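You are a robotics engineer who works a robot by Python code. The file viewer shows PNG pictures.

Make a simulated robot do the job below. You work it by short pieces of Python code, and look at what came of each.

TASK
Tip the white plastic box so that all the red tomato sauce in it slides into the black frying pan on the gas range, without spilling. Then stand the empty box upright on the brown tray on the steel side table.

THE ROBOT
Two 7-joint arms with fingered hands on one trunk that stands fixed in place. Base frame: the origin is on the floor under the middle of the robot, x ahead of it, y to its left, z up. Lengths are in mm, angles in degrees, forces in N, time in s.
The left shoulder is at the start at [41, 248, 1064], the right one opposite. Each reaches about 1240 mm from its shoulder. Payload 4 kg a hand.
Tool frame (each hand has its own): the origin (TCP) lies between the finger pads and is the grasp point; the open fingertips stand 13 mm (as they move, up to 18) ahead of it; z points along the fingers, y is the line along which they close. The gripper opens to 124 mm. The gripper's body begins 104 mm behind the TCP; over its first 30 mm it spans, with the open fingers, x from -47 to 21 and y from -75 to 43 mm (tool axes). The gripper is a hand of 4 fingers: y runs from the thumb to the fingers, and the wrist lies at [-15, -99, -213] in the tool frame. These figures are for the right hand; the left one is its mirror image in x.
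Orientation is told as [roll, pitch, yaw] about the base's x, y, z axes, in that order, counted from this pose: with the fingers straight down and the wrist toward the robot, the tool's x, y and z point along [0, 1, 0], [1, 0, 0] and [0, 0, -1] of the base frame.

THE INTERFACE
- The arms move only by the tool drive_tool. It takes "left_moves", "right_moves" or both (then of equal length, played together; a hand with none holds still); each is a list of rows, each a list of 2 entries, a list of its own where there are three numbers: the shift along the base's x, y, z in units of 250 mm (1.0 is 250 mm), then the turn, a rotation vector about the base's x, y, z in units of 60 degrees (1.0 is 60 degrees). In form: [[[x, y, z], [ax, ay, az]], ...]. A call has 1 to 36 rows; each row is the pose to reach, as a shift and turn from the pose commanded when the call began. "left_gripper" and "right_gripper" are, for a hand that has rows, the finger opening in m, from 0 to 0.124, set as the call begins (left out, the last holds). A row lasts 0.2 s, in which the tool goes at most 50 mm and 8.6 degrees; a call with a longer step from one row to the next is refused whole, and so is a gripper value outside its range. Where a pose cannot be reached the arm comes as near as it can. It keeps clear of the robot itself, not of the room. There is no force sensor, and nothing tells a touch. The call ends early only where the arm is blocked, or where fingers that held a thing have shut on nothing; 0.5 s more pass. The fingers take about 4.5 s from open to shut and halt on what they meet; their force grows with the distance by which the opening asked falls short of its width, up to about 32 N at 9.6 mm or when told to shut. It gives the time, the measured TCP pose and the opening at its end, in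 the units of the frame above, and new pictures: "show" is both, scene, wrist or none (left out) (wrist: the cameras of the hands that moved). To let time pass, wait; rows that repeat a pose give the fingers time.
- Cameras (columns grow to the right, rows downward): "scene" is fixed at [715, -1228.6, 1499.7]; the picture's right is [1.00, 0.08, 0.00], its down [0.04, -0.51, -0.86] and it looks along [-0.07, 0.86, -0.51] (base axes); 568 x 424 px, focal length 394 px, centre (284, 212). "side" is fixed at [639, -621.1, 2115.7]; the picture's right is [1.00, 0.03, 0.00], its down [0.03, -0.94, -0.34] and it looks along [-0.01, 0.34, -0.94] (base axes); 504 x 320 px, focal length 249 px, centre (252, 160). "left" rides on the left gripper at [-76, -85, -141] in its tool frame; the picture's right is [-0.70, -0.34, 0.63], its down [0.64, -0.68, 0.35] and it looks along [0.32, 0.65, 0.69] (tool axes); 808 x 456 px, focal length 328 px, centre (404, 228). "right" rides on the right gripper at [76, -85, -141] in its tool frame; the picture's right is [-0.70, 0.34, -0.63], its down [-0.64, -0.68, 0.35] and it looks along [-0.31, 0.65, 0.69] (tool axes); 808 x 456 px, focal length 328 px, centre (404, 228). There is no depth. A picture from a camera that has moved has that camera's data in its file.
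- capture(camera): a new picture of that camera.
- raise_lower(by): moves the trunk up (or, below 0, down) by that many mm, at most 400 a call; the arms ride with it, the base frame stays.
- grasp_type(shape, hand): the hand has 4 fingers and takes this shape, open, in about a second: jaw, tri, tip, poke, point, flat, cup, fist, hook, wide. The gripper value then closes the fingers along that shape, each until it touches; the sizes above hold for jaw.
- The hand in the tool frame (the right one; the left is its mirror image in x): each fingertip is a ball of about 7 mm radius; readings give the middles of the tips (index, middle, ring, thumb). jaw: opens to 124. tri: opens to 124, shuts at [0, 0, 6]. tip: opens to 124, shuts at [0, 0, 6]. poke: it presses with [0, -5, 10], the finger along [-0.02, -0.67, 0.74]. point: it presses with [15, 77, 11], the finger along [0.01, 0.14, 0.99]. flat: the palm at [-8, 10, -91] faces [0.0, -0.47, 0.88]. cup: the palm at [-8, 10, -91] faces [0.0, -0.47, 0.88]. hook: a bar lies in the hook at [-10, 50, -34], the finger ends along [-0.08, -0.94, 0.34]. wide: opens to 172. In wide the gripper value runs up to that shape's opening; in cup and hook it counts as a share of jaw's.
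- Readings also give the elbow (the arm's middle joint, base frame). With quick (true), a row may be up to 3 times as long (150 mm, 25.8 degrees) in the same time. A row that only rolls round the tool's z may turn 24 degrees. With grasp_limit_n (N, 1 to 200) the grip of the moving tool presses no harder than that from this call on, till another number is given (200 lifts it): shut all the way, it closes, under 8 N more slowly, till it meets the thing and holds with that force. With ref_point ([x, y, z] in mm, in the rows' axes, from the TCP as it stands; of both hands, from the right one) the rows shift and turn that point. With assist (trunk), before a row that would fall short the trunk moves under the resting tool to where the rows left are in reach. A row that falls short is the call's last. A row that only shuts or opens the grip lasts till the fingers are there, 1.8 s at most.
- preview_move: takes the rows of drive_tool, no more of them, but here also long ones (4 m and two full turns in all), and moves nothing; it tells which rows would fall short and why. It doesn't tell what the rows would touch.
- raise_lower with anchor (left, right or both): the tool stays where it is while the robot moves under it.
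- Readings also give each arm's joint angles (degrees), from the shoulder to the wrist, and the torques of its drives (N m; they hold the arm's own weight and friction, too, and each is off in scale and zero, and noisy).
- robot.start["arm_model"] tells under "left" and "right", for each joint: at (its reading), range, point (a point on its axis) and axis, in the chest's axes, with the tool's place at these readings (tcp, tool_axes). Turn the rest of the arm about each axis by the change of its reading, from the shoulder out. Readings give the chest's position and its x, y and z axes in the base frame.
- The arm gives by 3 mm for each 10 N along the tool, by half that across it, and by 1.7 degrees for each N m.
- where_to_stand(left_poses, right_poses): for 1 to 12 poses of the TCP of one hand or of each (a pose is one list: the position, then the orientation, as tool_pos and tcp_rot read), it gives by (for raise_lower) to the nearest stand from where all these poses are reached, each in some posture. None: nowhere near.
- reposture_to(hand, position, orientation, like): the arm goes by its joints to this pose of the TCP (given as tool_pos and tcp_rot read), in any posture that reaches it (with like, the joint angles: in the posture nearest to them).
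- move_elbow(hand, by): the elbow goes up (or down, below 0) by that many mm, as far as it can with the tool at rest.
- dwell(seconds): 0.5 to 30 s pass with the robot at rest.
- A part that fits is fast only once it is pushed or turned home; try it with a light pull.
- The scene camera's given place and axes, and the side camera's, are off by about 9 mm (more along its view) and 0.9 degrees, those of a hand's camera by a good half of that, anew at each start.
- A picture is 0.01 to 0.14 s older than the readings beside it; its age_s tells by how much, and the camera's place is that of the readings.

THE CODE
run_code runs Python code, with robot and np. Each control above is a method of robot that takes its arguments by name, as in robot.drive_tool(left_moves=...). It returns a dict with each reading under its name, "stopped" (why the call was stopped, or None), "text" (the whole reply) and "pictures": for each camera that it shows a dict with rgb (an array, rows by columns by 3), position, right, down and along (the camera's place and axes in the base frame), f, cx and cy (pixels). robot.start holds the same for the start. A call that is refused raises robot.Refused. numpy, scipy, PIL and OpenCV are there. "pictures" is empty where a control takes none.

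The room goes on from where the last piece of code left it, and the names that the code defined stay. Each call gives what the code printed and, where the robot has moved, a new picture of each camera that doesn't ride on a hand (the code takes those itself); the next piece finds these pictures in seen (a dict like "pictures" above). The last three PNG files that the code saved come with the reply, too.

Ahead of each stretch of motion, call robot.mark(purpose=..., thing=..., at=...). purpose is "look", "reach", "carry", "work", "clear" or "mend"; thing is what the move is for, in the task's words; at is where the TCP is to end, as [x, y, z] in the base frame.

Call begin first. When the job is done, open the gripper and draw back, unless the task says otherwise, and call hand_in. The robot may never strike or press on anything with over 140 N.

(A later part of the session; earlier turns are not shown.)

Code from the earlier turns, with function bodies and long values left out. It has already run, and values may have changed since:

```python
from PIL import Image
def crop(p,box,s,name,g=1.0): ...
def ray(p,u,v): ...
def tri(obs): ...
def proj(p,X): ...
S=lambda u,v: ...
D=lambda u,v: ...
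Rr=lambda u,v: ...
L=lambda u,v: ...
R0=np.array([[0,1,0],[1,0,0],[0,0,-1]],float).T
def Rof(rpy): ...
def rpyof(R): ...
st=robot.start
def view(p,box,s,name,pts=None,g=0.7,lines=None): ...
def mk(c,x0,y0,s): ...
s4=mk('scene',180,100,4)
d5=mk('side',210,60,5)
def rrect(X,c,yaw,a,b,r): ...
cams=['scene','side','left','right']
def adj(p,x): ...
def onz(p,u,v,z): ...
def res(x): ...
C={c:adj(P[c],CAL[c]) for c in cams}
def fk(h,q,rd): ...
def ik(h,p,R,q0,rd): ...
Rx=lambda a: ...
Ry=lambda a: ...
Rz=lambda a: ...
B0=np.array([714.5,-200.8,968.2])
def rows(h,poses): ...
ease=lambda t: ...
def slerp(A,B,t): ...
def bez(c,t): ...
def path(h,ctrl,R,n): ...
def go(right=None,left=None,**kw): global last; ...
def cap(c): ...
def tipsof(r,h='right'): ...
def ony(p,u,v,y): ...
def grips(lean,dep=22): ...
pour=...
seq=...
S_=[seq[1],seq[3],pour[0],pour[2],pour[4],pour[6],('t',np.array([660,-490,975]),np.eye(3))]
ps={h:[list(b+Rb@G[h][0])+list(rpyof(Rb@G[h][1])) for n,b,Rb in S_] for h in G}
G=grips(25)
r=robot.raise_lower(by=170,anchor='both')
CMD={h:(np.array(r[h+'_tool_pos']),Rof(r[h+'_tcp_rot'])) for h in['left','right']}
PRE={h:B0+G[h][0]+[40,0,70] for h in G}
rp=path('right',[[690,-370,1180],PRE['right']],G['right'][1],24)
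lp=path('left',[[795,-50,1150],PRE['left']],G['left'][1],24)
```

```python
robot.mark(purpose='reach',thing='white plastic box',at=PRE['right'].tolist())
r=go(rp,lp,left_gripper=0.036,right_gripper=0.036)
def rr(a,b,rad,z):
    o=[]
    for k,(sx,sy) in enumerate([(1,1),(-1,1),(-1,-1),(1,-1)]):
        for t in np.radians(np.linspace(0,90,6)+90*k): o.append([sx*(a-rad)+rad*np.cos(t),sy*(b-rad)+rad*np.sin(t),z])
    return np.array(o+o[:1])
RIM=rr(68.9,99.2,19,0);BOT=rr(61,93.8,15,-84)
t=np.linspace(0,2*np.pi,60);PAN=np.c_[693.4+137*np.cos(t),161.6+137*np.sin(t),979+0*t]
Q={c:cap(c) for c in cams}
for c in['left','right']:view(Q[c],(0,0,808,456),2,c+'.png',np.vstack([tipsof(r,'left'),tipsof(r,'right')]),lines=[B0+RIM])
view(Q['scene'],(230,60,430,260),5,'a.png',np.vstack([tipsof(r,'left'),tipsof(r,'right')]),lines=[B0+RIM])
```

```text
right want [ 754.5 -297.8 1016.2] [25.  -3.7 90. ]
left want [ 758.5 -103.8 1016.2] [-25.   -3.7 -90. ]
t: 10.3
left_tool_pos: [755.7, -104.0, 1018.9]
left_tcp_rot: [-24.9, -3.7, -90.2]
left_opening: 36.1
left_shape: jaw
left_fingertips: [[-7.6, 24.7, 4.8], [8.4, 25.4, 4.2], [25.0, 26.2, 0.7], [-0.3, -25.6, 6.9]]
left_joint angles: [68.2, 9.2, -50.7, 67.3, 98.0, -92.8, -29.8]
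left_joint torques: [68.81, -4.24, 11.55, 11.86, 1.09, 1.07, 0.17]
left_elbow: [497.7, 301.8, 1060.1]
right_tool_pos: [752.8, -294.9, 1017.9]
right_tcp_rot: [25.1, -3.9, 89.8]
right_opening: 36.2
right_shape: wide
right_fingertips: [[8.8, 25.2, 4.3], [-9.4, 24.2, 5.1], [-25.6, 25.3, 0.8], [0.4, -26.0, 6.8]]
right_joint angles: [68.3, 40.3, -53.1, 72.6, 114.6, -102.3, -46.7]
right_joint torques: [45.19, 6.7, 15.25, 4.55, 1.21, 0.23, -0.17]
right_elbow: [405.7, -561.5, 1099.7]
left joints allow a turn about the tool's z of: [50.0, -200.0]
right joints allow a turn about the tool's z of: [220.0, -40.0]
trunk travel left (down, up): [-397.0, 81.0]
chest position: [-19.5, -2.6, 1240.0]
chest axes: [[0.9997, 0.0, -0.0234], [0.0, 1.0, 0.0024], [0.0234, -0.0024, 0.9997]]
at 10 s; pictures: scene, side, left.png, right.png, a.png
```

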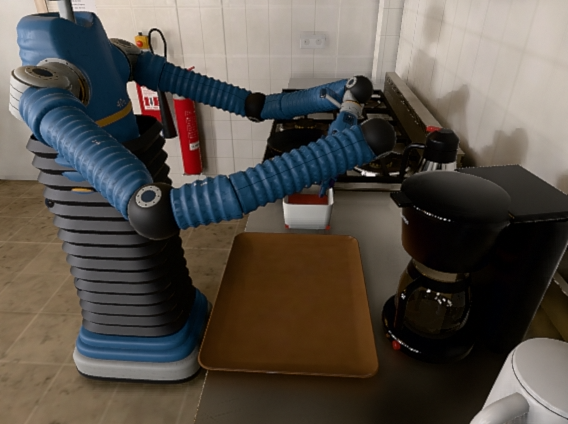

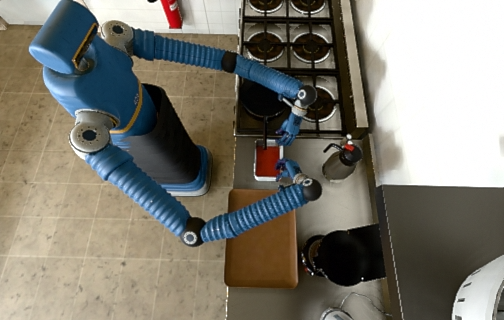

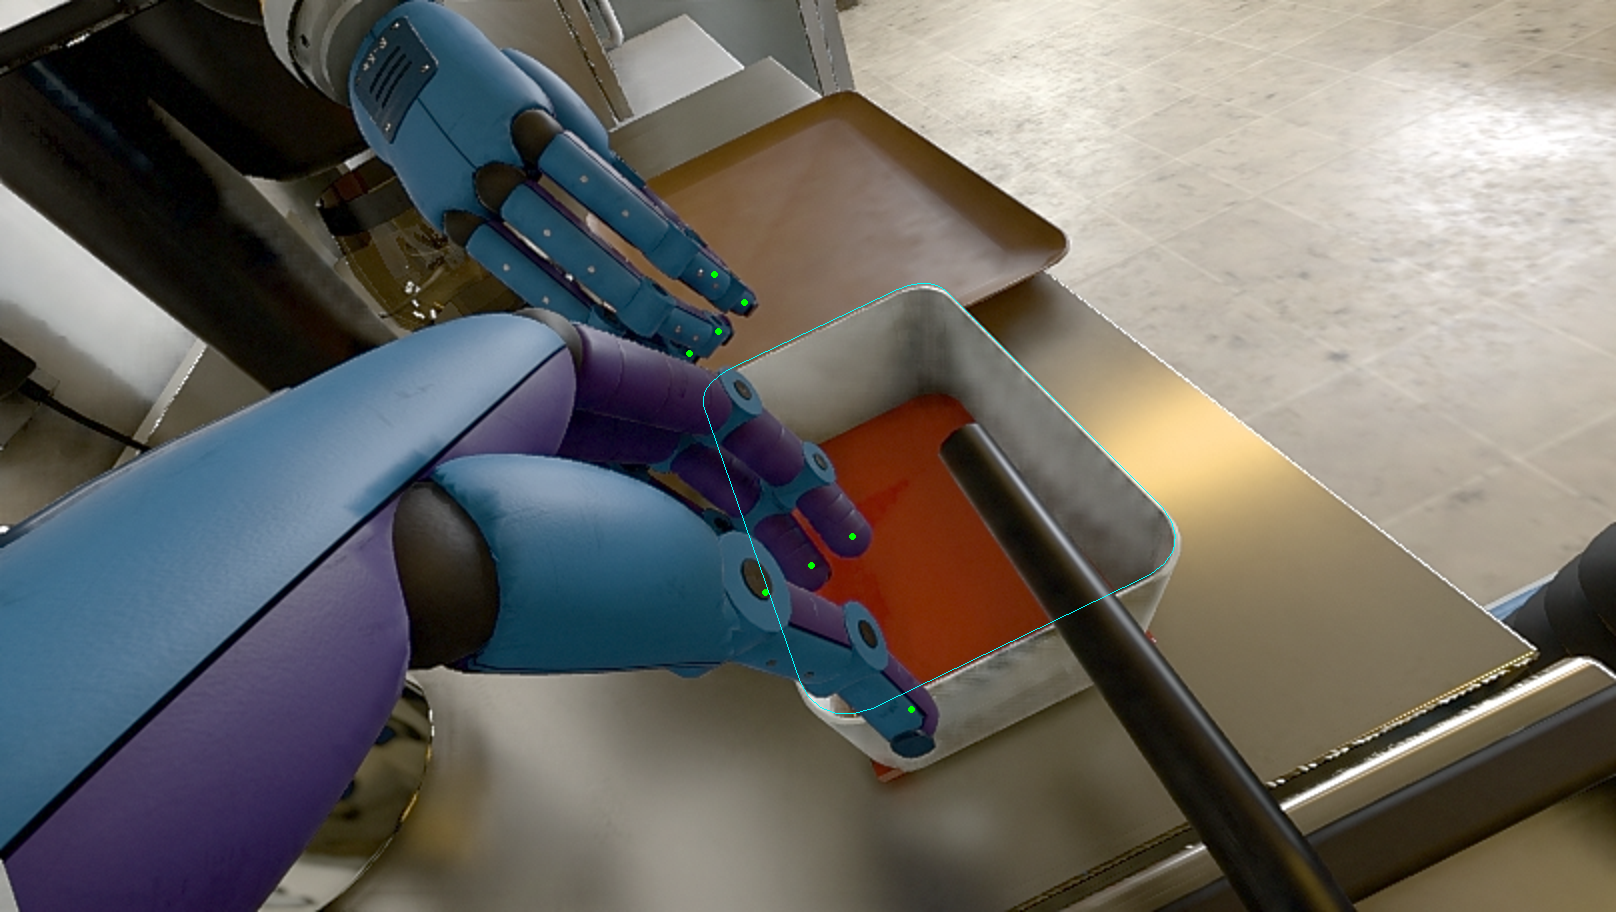

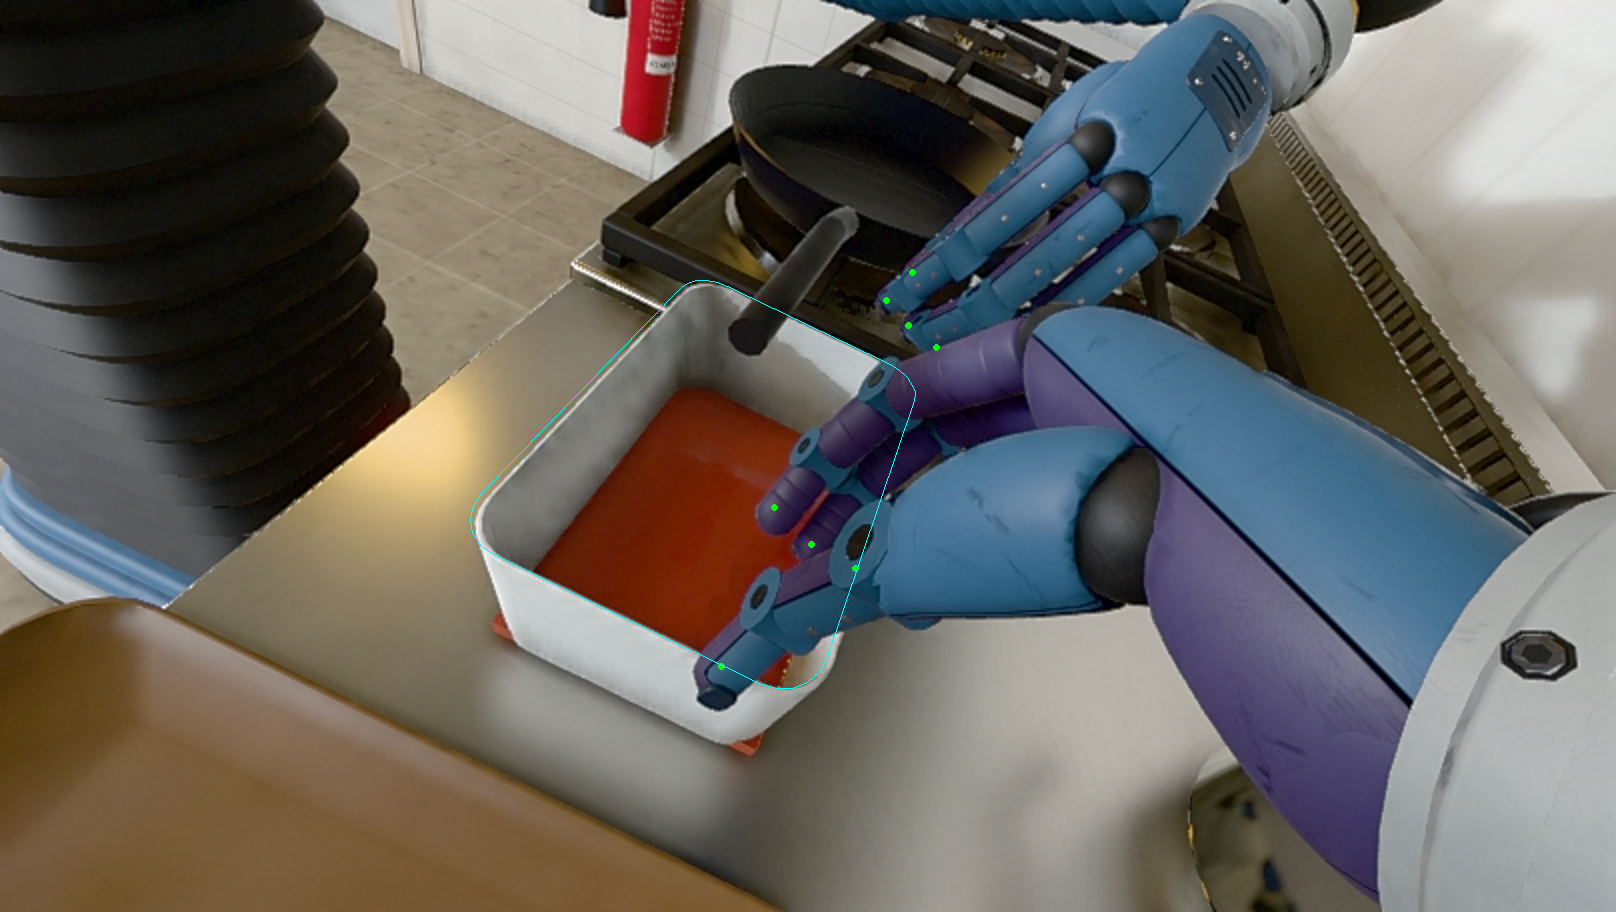

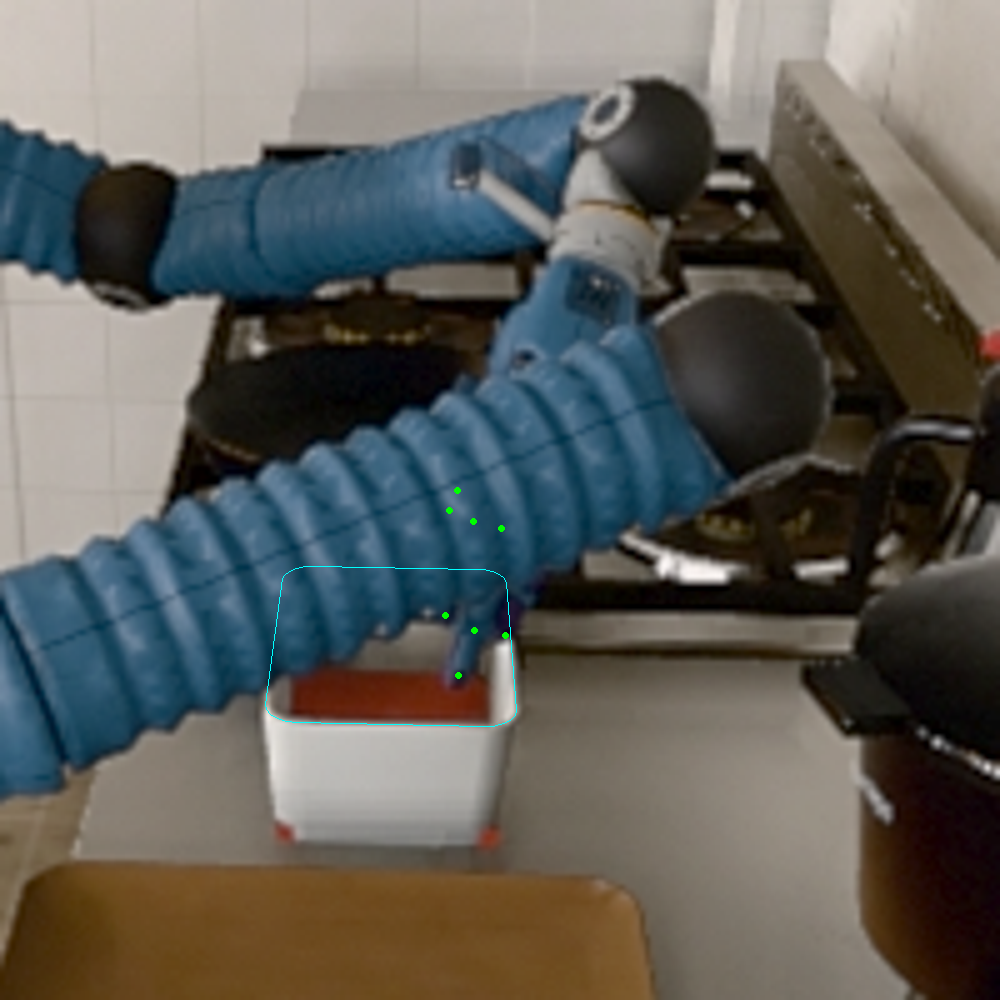

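```python
CMD={h:(np.array(r[h+'_tool_pos']),G[h][1]) for h in['left','right']}
B0=np.array([714.8,-200.5,967.3])
G['left']=(np.array([5,96.7,-23.]),G['left'][1]);G['right']=(np.array([-3,-96.7,-23.]),G['right'][1])
robot.mark(purpose='reach',thing='white plastic box',at=(B0+G['right'][0]).tolist())
r=go(path('right',[B0+G['right'][0]],G['right'][1],8),path('left',[B0+G['left'][0]],G['left'][1],8))
def look(b=None,Rb=np.eye(3),g=0.7,third='side'):
    global Q
    Q={c:cap(c) for c in cams};ln=[PAN]+([b+RIM@Rb.T] if b is not None else [])
    for c in['left','right']:view(Q[c],(0,0,808,456),2,c+'.png',lines=ln,g=g)
    view(Q['scene'],(220,60,400,260),4,'/tmp/s1.png',g=g);view(Q['side'],(200,50,340,210),5,'/tmp/s2.png',g=g)
    Image.fromarray(np.hstack([np.array(Image.open('/tmp/s1.png')),np.array(Image.open('/tmp/s2.png'))])).save('a.png')
look(B0)
```

```text
right want [ 711.8 -297.2  944.3] [25.  -3.7 90. ]
left want [ 719.8 -103.8  944.3] [-25.   -3.7 -90. ]
t: 12.3
left_tool_pos: [721.1, -101.4, 944.6]
left_tcp_rot: [-24.9, -3.7, -90.2]
left_opening: 36.1
left_shape: jaw
left_fingertips: [[-7.6, 24.7, 4.8], [8.4, 25.4, 4.2], [25.0, 26.2, 0.7], [-0.3, -25.6, 6.9]]
left_joint angles: [62.1, 11.9, -52.7, 73.4, 96.2, -88.9, -30.1]
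left_joint torques: [66.7, -3.54, 12.1, 12.61, 1.17, 1.08, 0.08]
left_elbow: [474.3, 325.4, 1013.4]
right_tool_pos: [710.3, -299.2, 945.2]
right_tcp_rot: [25.1, -3.9, 89.7]
right_opening: 36.2
right_shape: wide
right_fingertips: [[8.8, 25.2, 4.3], [-9.4, 24.2, 5.1], [-25.6, 25.3, 0.8], [0.4, -26.0, 6.8]]
right_joint angles: [61.4, 44.2, -53.6, 79.3, 113.8, -97.2, -48.4]
right_joint torques: [41.93, 9.26, 16.06, 4.3, 1.26, 0.11, -0.19]
right_elbow: [367.4, -589.2, 1066.1]
left joints allow a turn about the tool's z of: [70.0, -210.0]
right joints allow a turn about the tool's z of: [240.0, -100.0]
trunk travel left (down, up): [-397.0, 81.0]
chest position: [-19.9, -2.7, 1239.9]
chest axes: [[0.9997, 0.0001, -0.0231], [0.0, 1.0, 0.0025], [0.0231, -0.0025, 0.9997]]
at 12 s; pictures: scene, side, s1.png, s2.png, a.png
```

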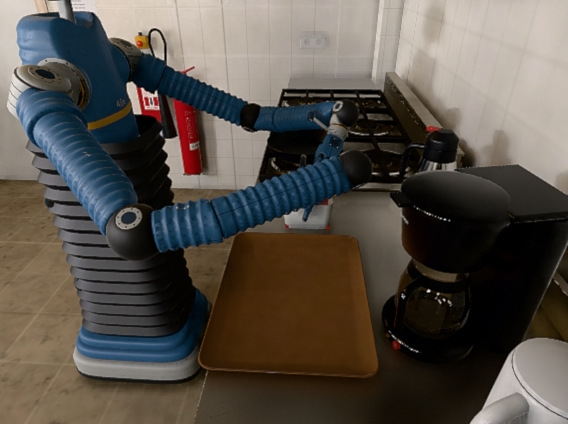

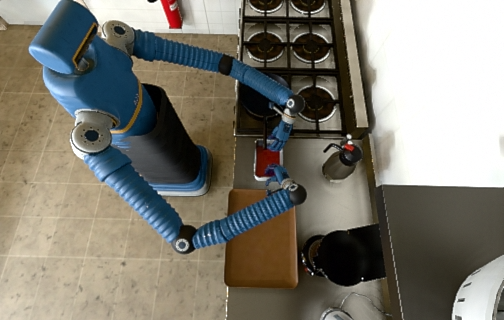

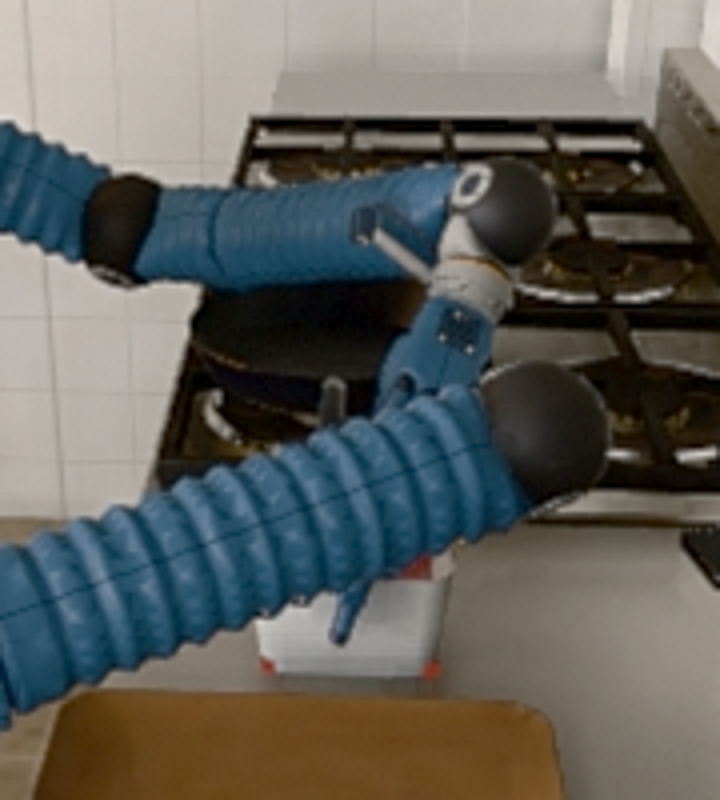

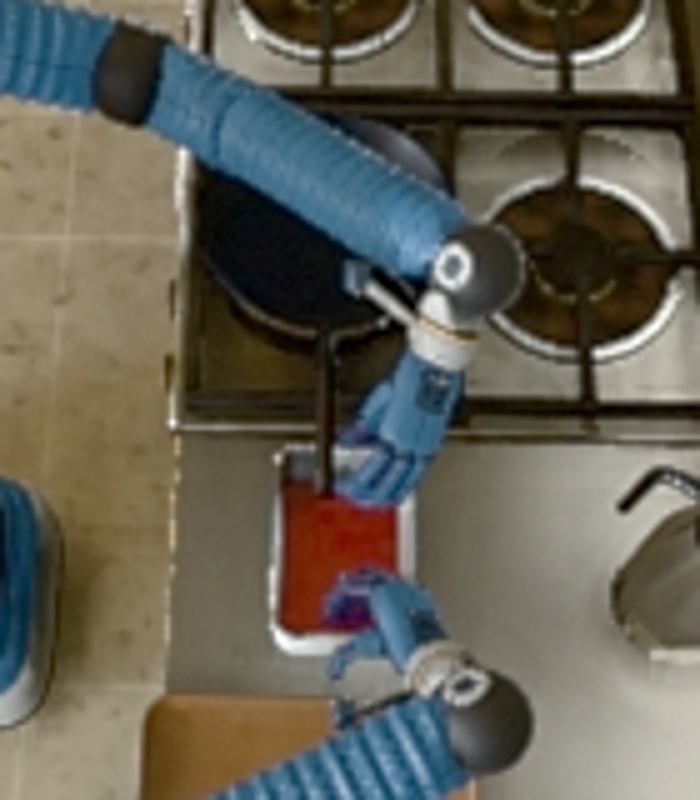

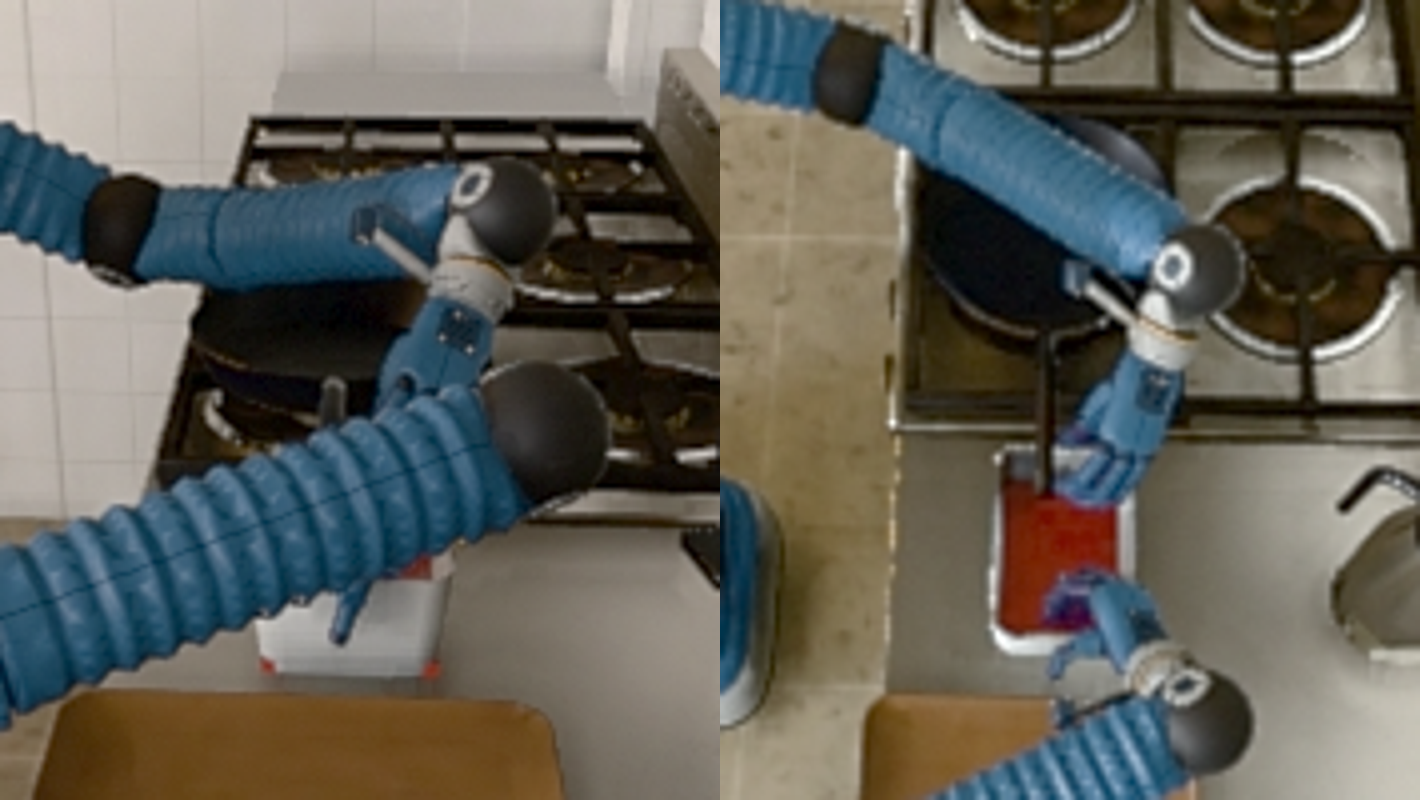

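```python
def look(b=None,Rb=np.eye(3),g=0.7):
    global Q
    Q={c:cap(c) for c in cams};ln=[PAN]+([b+RIM@Rb.T] if b is not None else [])
    view(Q['scene'],(220,60,400,260),4,'s1.bmp',g=g);view(Q['side'],(200,50,340,210),5,'s2.bmp',g=g)
    Image.fromarray(np.hstack([np.array(Image.open('s1.bmp')),np.array(Image.open('s2.bmp'))])).save('a.png')
    for c in['left','right']:view(Q[c],(0,0,808,456),2,c+'.png',lines=ln,g=g)
def clear(e,w):
    # gap of forearm (r 50) to pan rim, range, table, tray, coffee maker
    X=e+np.linspace(0,1,30)[:,None]*(w-e)
    bx=lambda lo,hi:np.linalg.norm(np.maximum(np.maximum(np.array(lo)-X,X-np.array(hi)),0),axis=1).min()
    return (np.array([np.linalg.norm(X[:,None]-PAN[None],axis=2).min(),bx([530,-41,0],[1200,900,928]),bx([520,-1500,0],[1200,-41,903]),bx([855,-760,880],[1200,-540,1230])])-50).round(0)
for h in G:
    p,R,J=fk(h,r[h+'_joint angles'],r);print(h,p,J[3],J[5],clear(J[3],J[5]))
look(B0)
```

```text
right [ 705.44 -297.22  950.96] [ 366.84 -589.49 1064.93] [ 807.93 -408.66 1131.38] [420. 370. 133.  90.]
left [716.4  -98.55 951.53] [ 475.77  326.81 1010.73] [ 819.52   12.39 1131.87] [ 16.  46. 183. 504.]
at 12 s; pictures: a.png, left.png, right.png
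```

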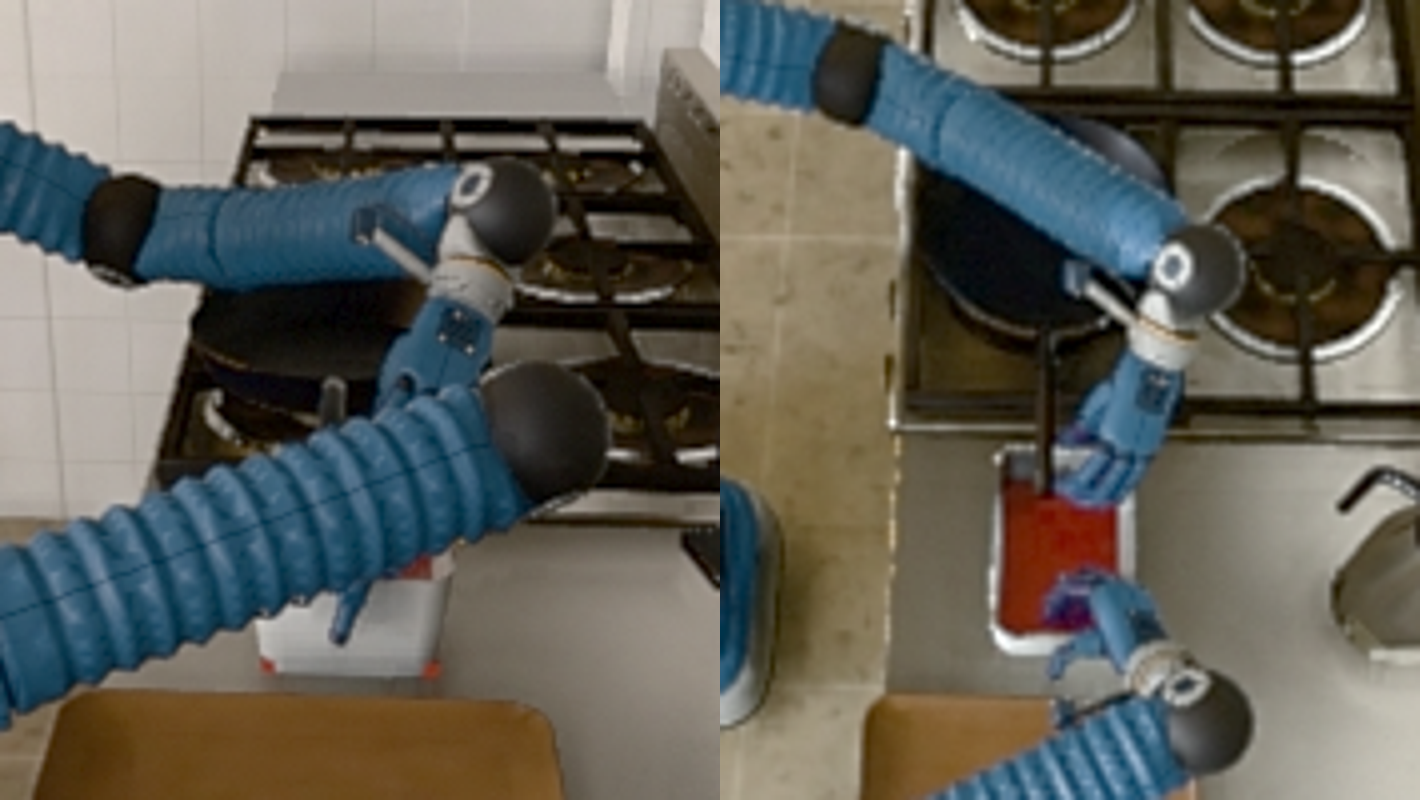

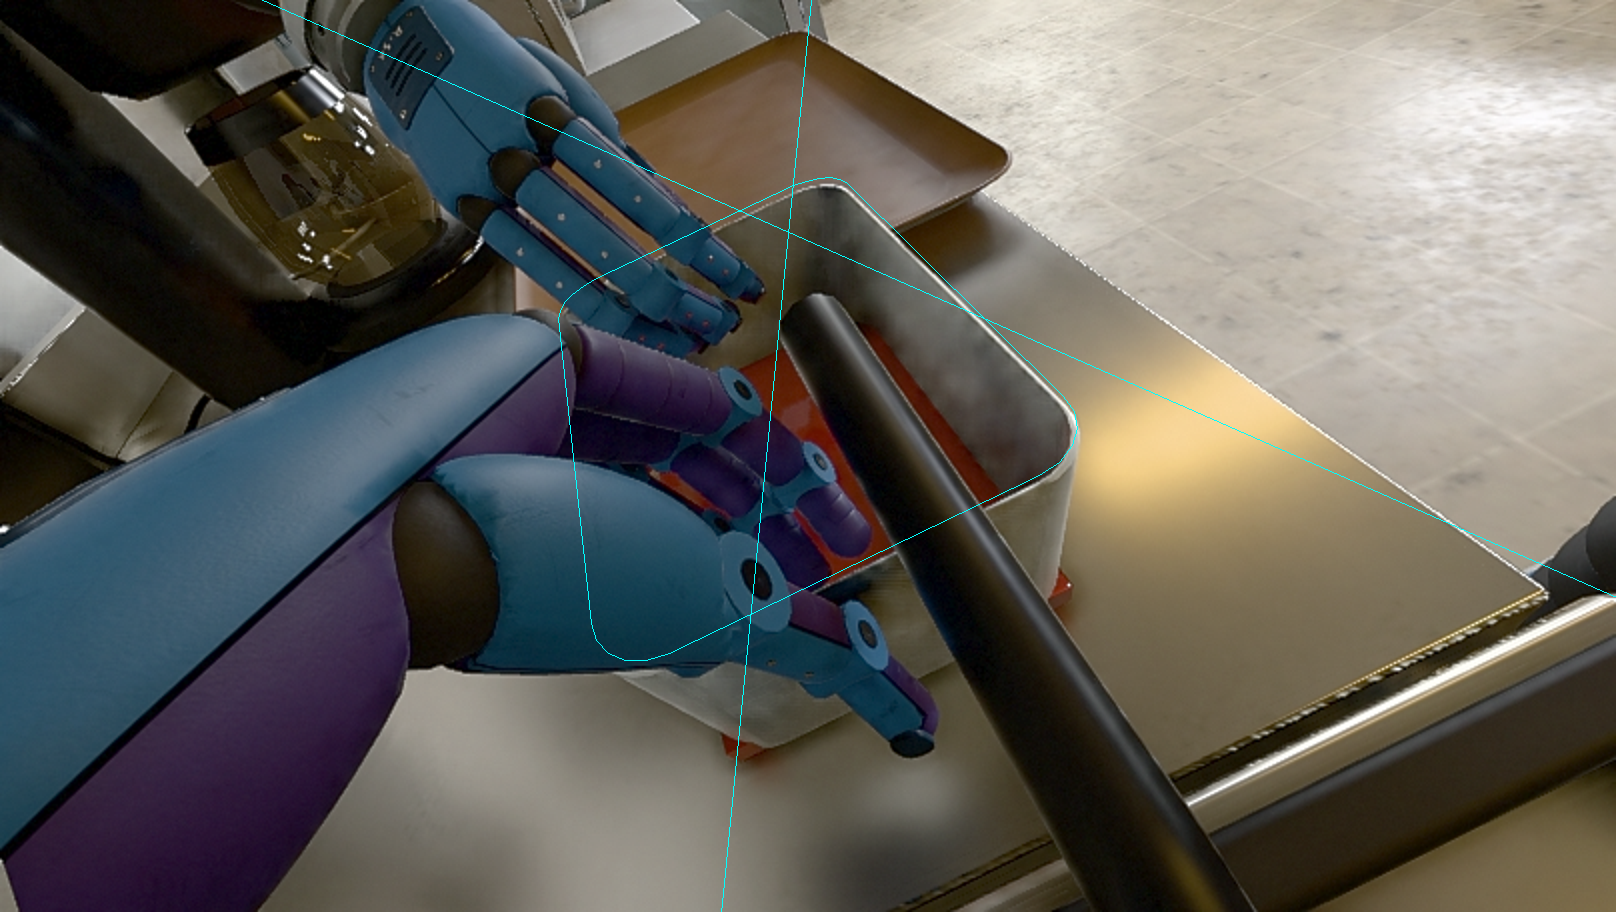

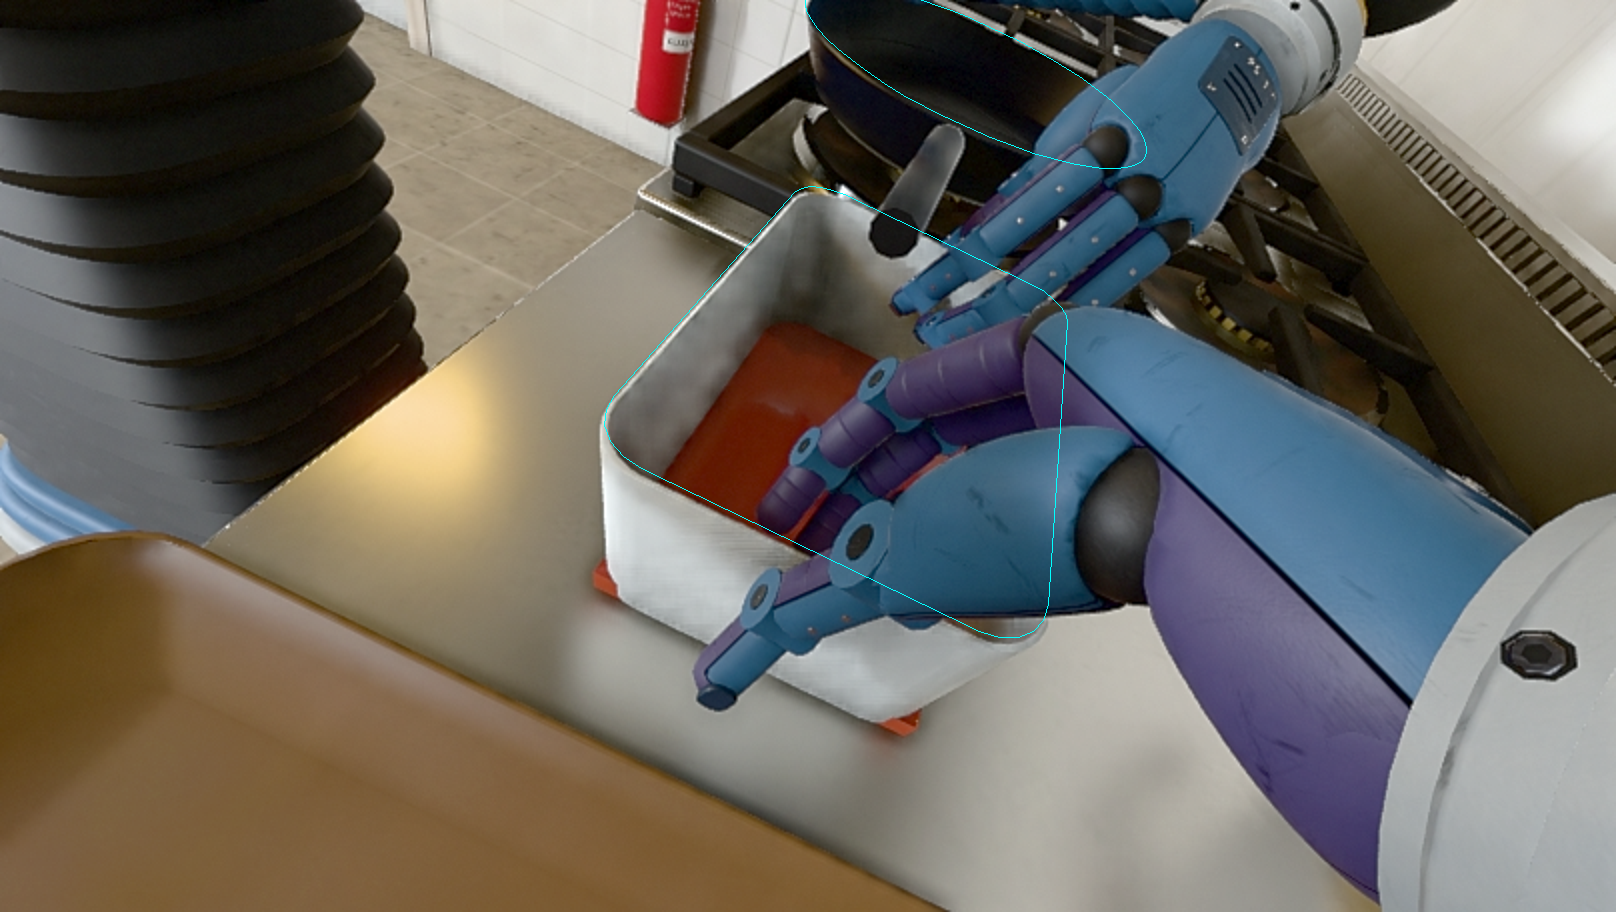

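```python
CMD={h:(np.array(r[h+'_tool_pos']),G[h][1]) for h in['left','right']}
robot.mark(purpose='reach',thing='white plastic box',at=(CMD['right'][0]+[0,1.7,0]).tolist())
r=go([(CMD['right'][0]+[0,1.7,0],G['right'][1])]*2,[(CMD['left'][0]+[0,-1.7,0],G['left'][1])]*2,left_gripper=0,right_gripper=0)
PAN_=PAN
look(B0)
for h in G:
    q=np.array(r[h+'_joint angles'])
    for d in[[0,0,0],[25,0,4],[50,0,4],[75,0,4],[85,0,60],[85,20,130],[75,150,145],[55,362,140]]:
        q,e=ik(h,CMD[h][0]+d+[-5,2,6],CMD[h][1],q,r);J=fk(h,q,r)[2];print(h,d,q.round(0),round(e),J[3].round(0),clear(J[3],J[5]))
```

```text
right want [ 710.3 -297.5  945.2] [25.  -3.7 90. ]
left want [ 721.1 -103.1  944.6] [-25.   -3.7 -90. ]
t: 13.3
left_tool_pos: [721.4, -102.8, 944.4]
left_tcp_rot: [-24.9, -3.7, -90.2]
left_opening: 20.0
left_shape: jaw
left_fingertips: [[-8.0, 13.2, 4.7], [9.1, 12.0, 4.3], [25.1, 13.6, -0.2], [0.0, -22.0, 7.0]]
left_joint angles: [62.1, 11.7, -52.7, 73.2, 96.1, -88.9, -30.1]
left_joint torques: [66.17, -3.48, 12.98, 11.58, 1.14, 1.28, 0.19]
left_elbow: [475.4, 325.6, 1010.4]
right_tool_pos: [709.8, -296.5, 945.1]
right_tcp_rot: [25.1, -4.1, 89.7]
right_opening: 19.5
right_shape: wide
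right_fingertips: [[8.1, 14.4, 4.8], [-9.6, 13.0, 5.5], [-24.3, 12.9, -0.2], [-0.2, -21.7, 6.9]]
right_joint angles: [61.4, 44.1, -53.6, 79.4, 113.8, -97.1, -48.2]
right_joint torques: [42.18, 8.33, 15.71, 5.24, 1.2, 0.36, -0.1]
right_elbow: [367.4, -589.2, 1066.1]
left joints allow a turn about the tool's z of: [70.0, -210.0]
right joints allow a turn about the tool's z of: [240.0, -100.0]
trunk travel left (down, up): [-397.0, 81.0]
chest position: [-19.9, -2.8, 1239.9]
chest axes: [[0.9997, 0.0, -0.0231], [0.0, 1.0, 0.0026], [0.0231, -0.0026, 0.9997]]
right [0, 0, 0] [ 62.  44. -55.  79. 115. -97. -49.] 0 [ 368. -591. 1071.] [418. 368. 137.  91.]
right [25, 0, 4] [ 65.  42. -57.  74. 115. -97. -51.] 0 [ 387. -576. 1081.] [425. 370. 143.  82.]
right [50, 0, 4] [ 68.  40. -60.  69. 115. -98. -53.] 0 [ 405. -560. 1092.] [431. 370. 149.  75.]
right [75, 0, 4] [ 70.  38. -62.  63. 116. -99. -56.] 0 [ 423. -541. 1103.] [437. 370. 156.  70.]
right [85, 0, 60] [  75.   37.  -63.   62.  118. -101.  -54.] 0 [ 434. -538. 1135.] [458. 400. 191.  68.]
right [85, 20, 130] [  80.   37.  -64.   63.  121. -102.  -49.] 0 [ 445. -534. 1170.] [473. 430. 227.  85.]
right [75, 150, 145] [ 81.  31. -66.  68. 121. -95. -41.] 0 [ 473. -485. 1172.] [386. 360. 223. 184.]
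right [55, 362, 140] [ 82.  17. -69.  67. 118. -85. -32.] 0 [ 518. -364. 1171.] [262. 279. 218. 308.]
left [0, 0, 0] [ 63.  12. -54.  73.  97. -88. -30.] 0 [ 477.  327. 1014.] [ 17.  48. 181. 501.]
left [25, 0, 4] [ 65.  11. -54.  68.  98. -89. -33.] 0 [ 487.  315. 1031.] [ 27.  61. 186. 500.]
left [50, 0, 4] [ 67.   9. -55.  62.  99. -89. -36.] 0 [ 496.  300. 1047.] [ 37.  74. 186. 500.]
left [75, 0, 4] [ 69.   7. -56.  56. 100. -90. -39.] 0 [ 504.  282. 1065.] [ 48.  90. 187. 500.]
left [85, 0, 60] [ 73.   7. -56.  54. 102. -91. -38.] 0 [ 516.  278. 1100.] [ 83. 122. 239. 500.]
left [85, 20, 130] [ 77.   8. -56.  56. 105. -94. -35.] 0 [ 523.  295. 1135.] [122. 158. 304. 521.]
left [75, 150, 145] [ 76.  20. -55.  64. 110. -98. -35.] 0 [ 502.  398. 1132.] [149. 156. 373. 651.]
left [55, 362, 140] [  75.   36.  -55.   68.  116. -104.  -44.] 0 [ 440.  531. 1138.] [223. 177. 503. 863.]
at 14 s; pictures: scene, side, a.png, left.png, right.png
```

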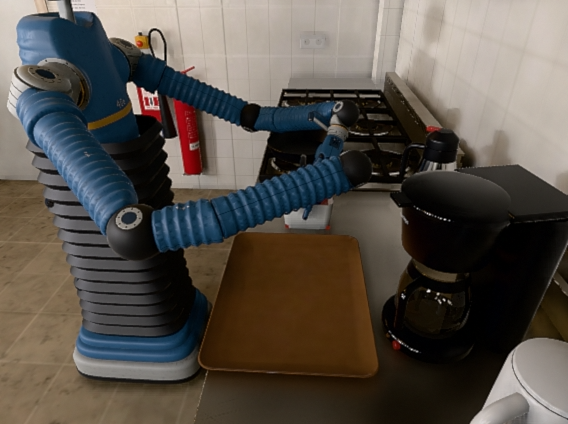

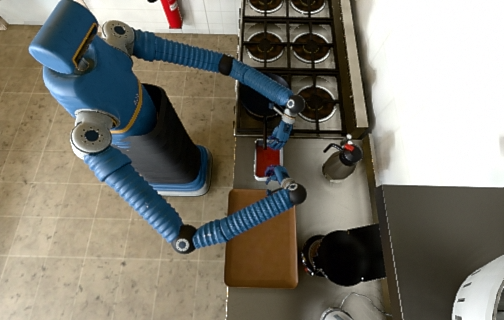

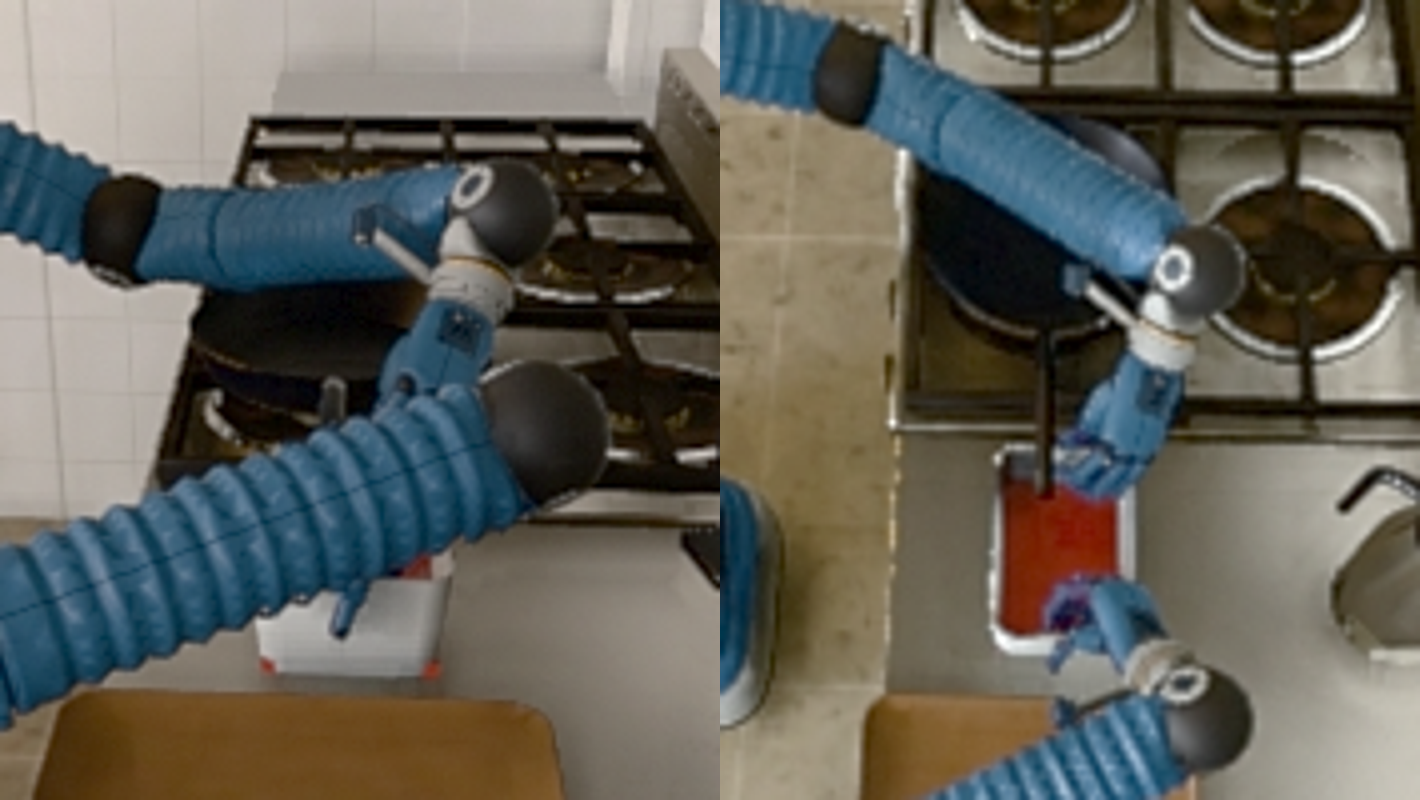

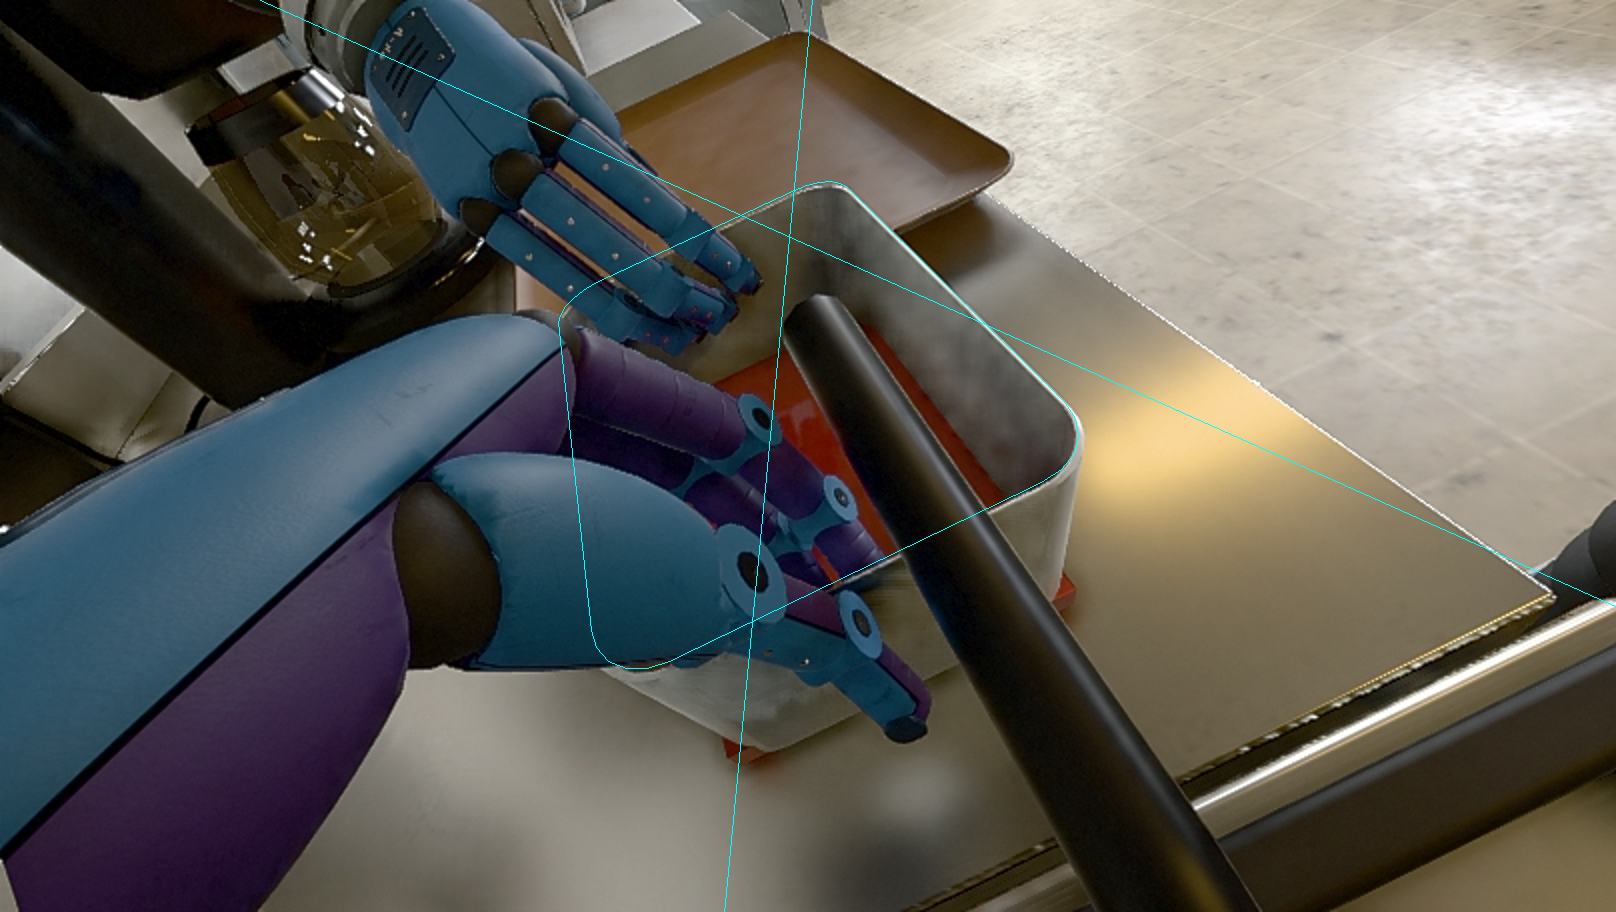

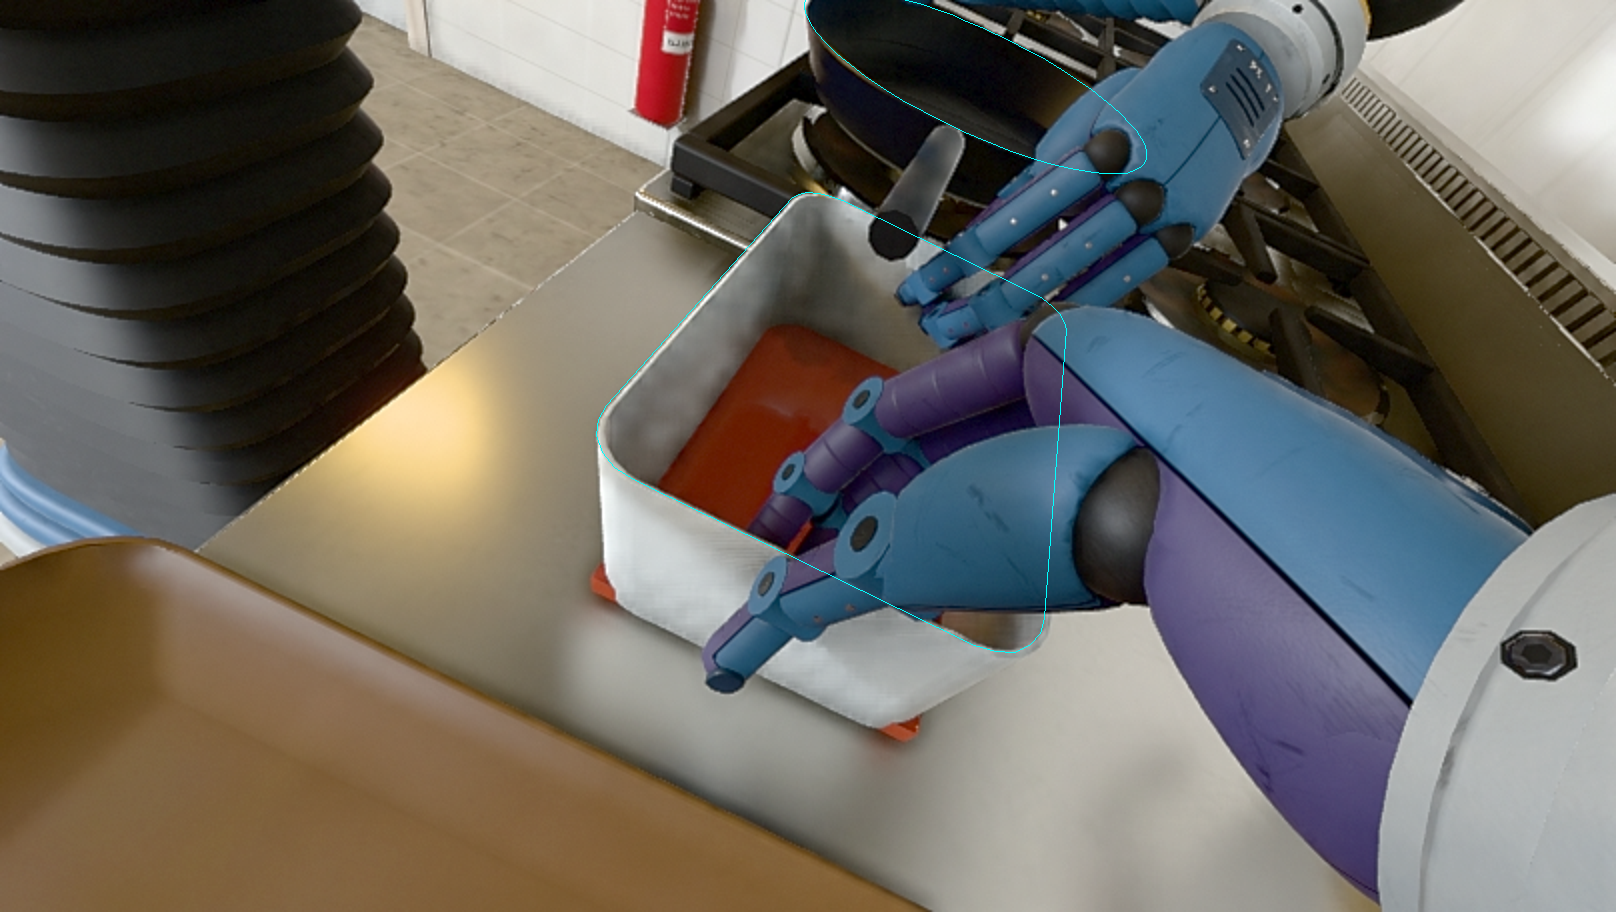

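```python
r=robot.capture(camera='left')
print(r.get('t'),r.get('left_opening'),r.get('right_opening'))
if r.get('left_opening',99)>4 or r.get('right_opening',99)>4: r=robot.dwell(seconds=1.0)
print(r['text'])
look(B0)
```

```text
None None None
t: 14.6
left_tool_pos: [722.3, -102.1, 945.9]
left_tcp_rot: [-24.9, -5.0, -90.2]
left_opening: 10.2
left_shape: jaw
left_fingertips: [[-7.0, 6.3, 4.0], [10.0, 7.2, 4.1], [24.6, 7.4, -0.1], [1.1, -10.8, 9.4]]
left_joint angles: [61.6, 11.9, -52.1, 73.4, 96.5, -88.3, -30.7]
left_joint torques: [53.5, -5.07, 12.26, 11.97, 0.94, 1.3, 0.42]
left_elbow: [473.6, 327.0, 1007.5]
right_tool_pos: [711.1, -298.6, 945.0]
right_tcp_rot: [25.0, -4.9, 89.7]
right_opening: 10.9
right_shape: wide
right_fingertips: [[8.1, 6.2, 4.8], [-10.1, 6.0, 4.2], [-25.0, 5.7, -0.4], [-0.2, -10.8, 9.3]]
right_joint angles: [61.0, 44.2, -53.2, 79.2, 114.4, -96.8, -48.7]
right_joint torques: [42.47, 6.34, 15.2, 6.25, 1.13, 0.09, 0.13]
right_elbow: [363.9, -587.9, 1064.2]
trunk travel left (down, up): [-397.0, 81.0]
chest position: [-18.5, -3.9, 1238.8]
chest axes: [[0.9997, 0.0, -0.0229], [0.0001, 1.0, 0.003], [0.0229, -0.003, 0.9997]]
at 15 s; pictures: scene, side, a.png, left.png, right.png
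```

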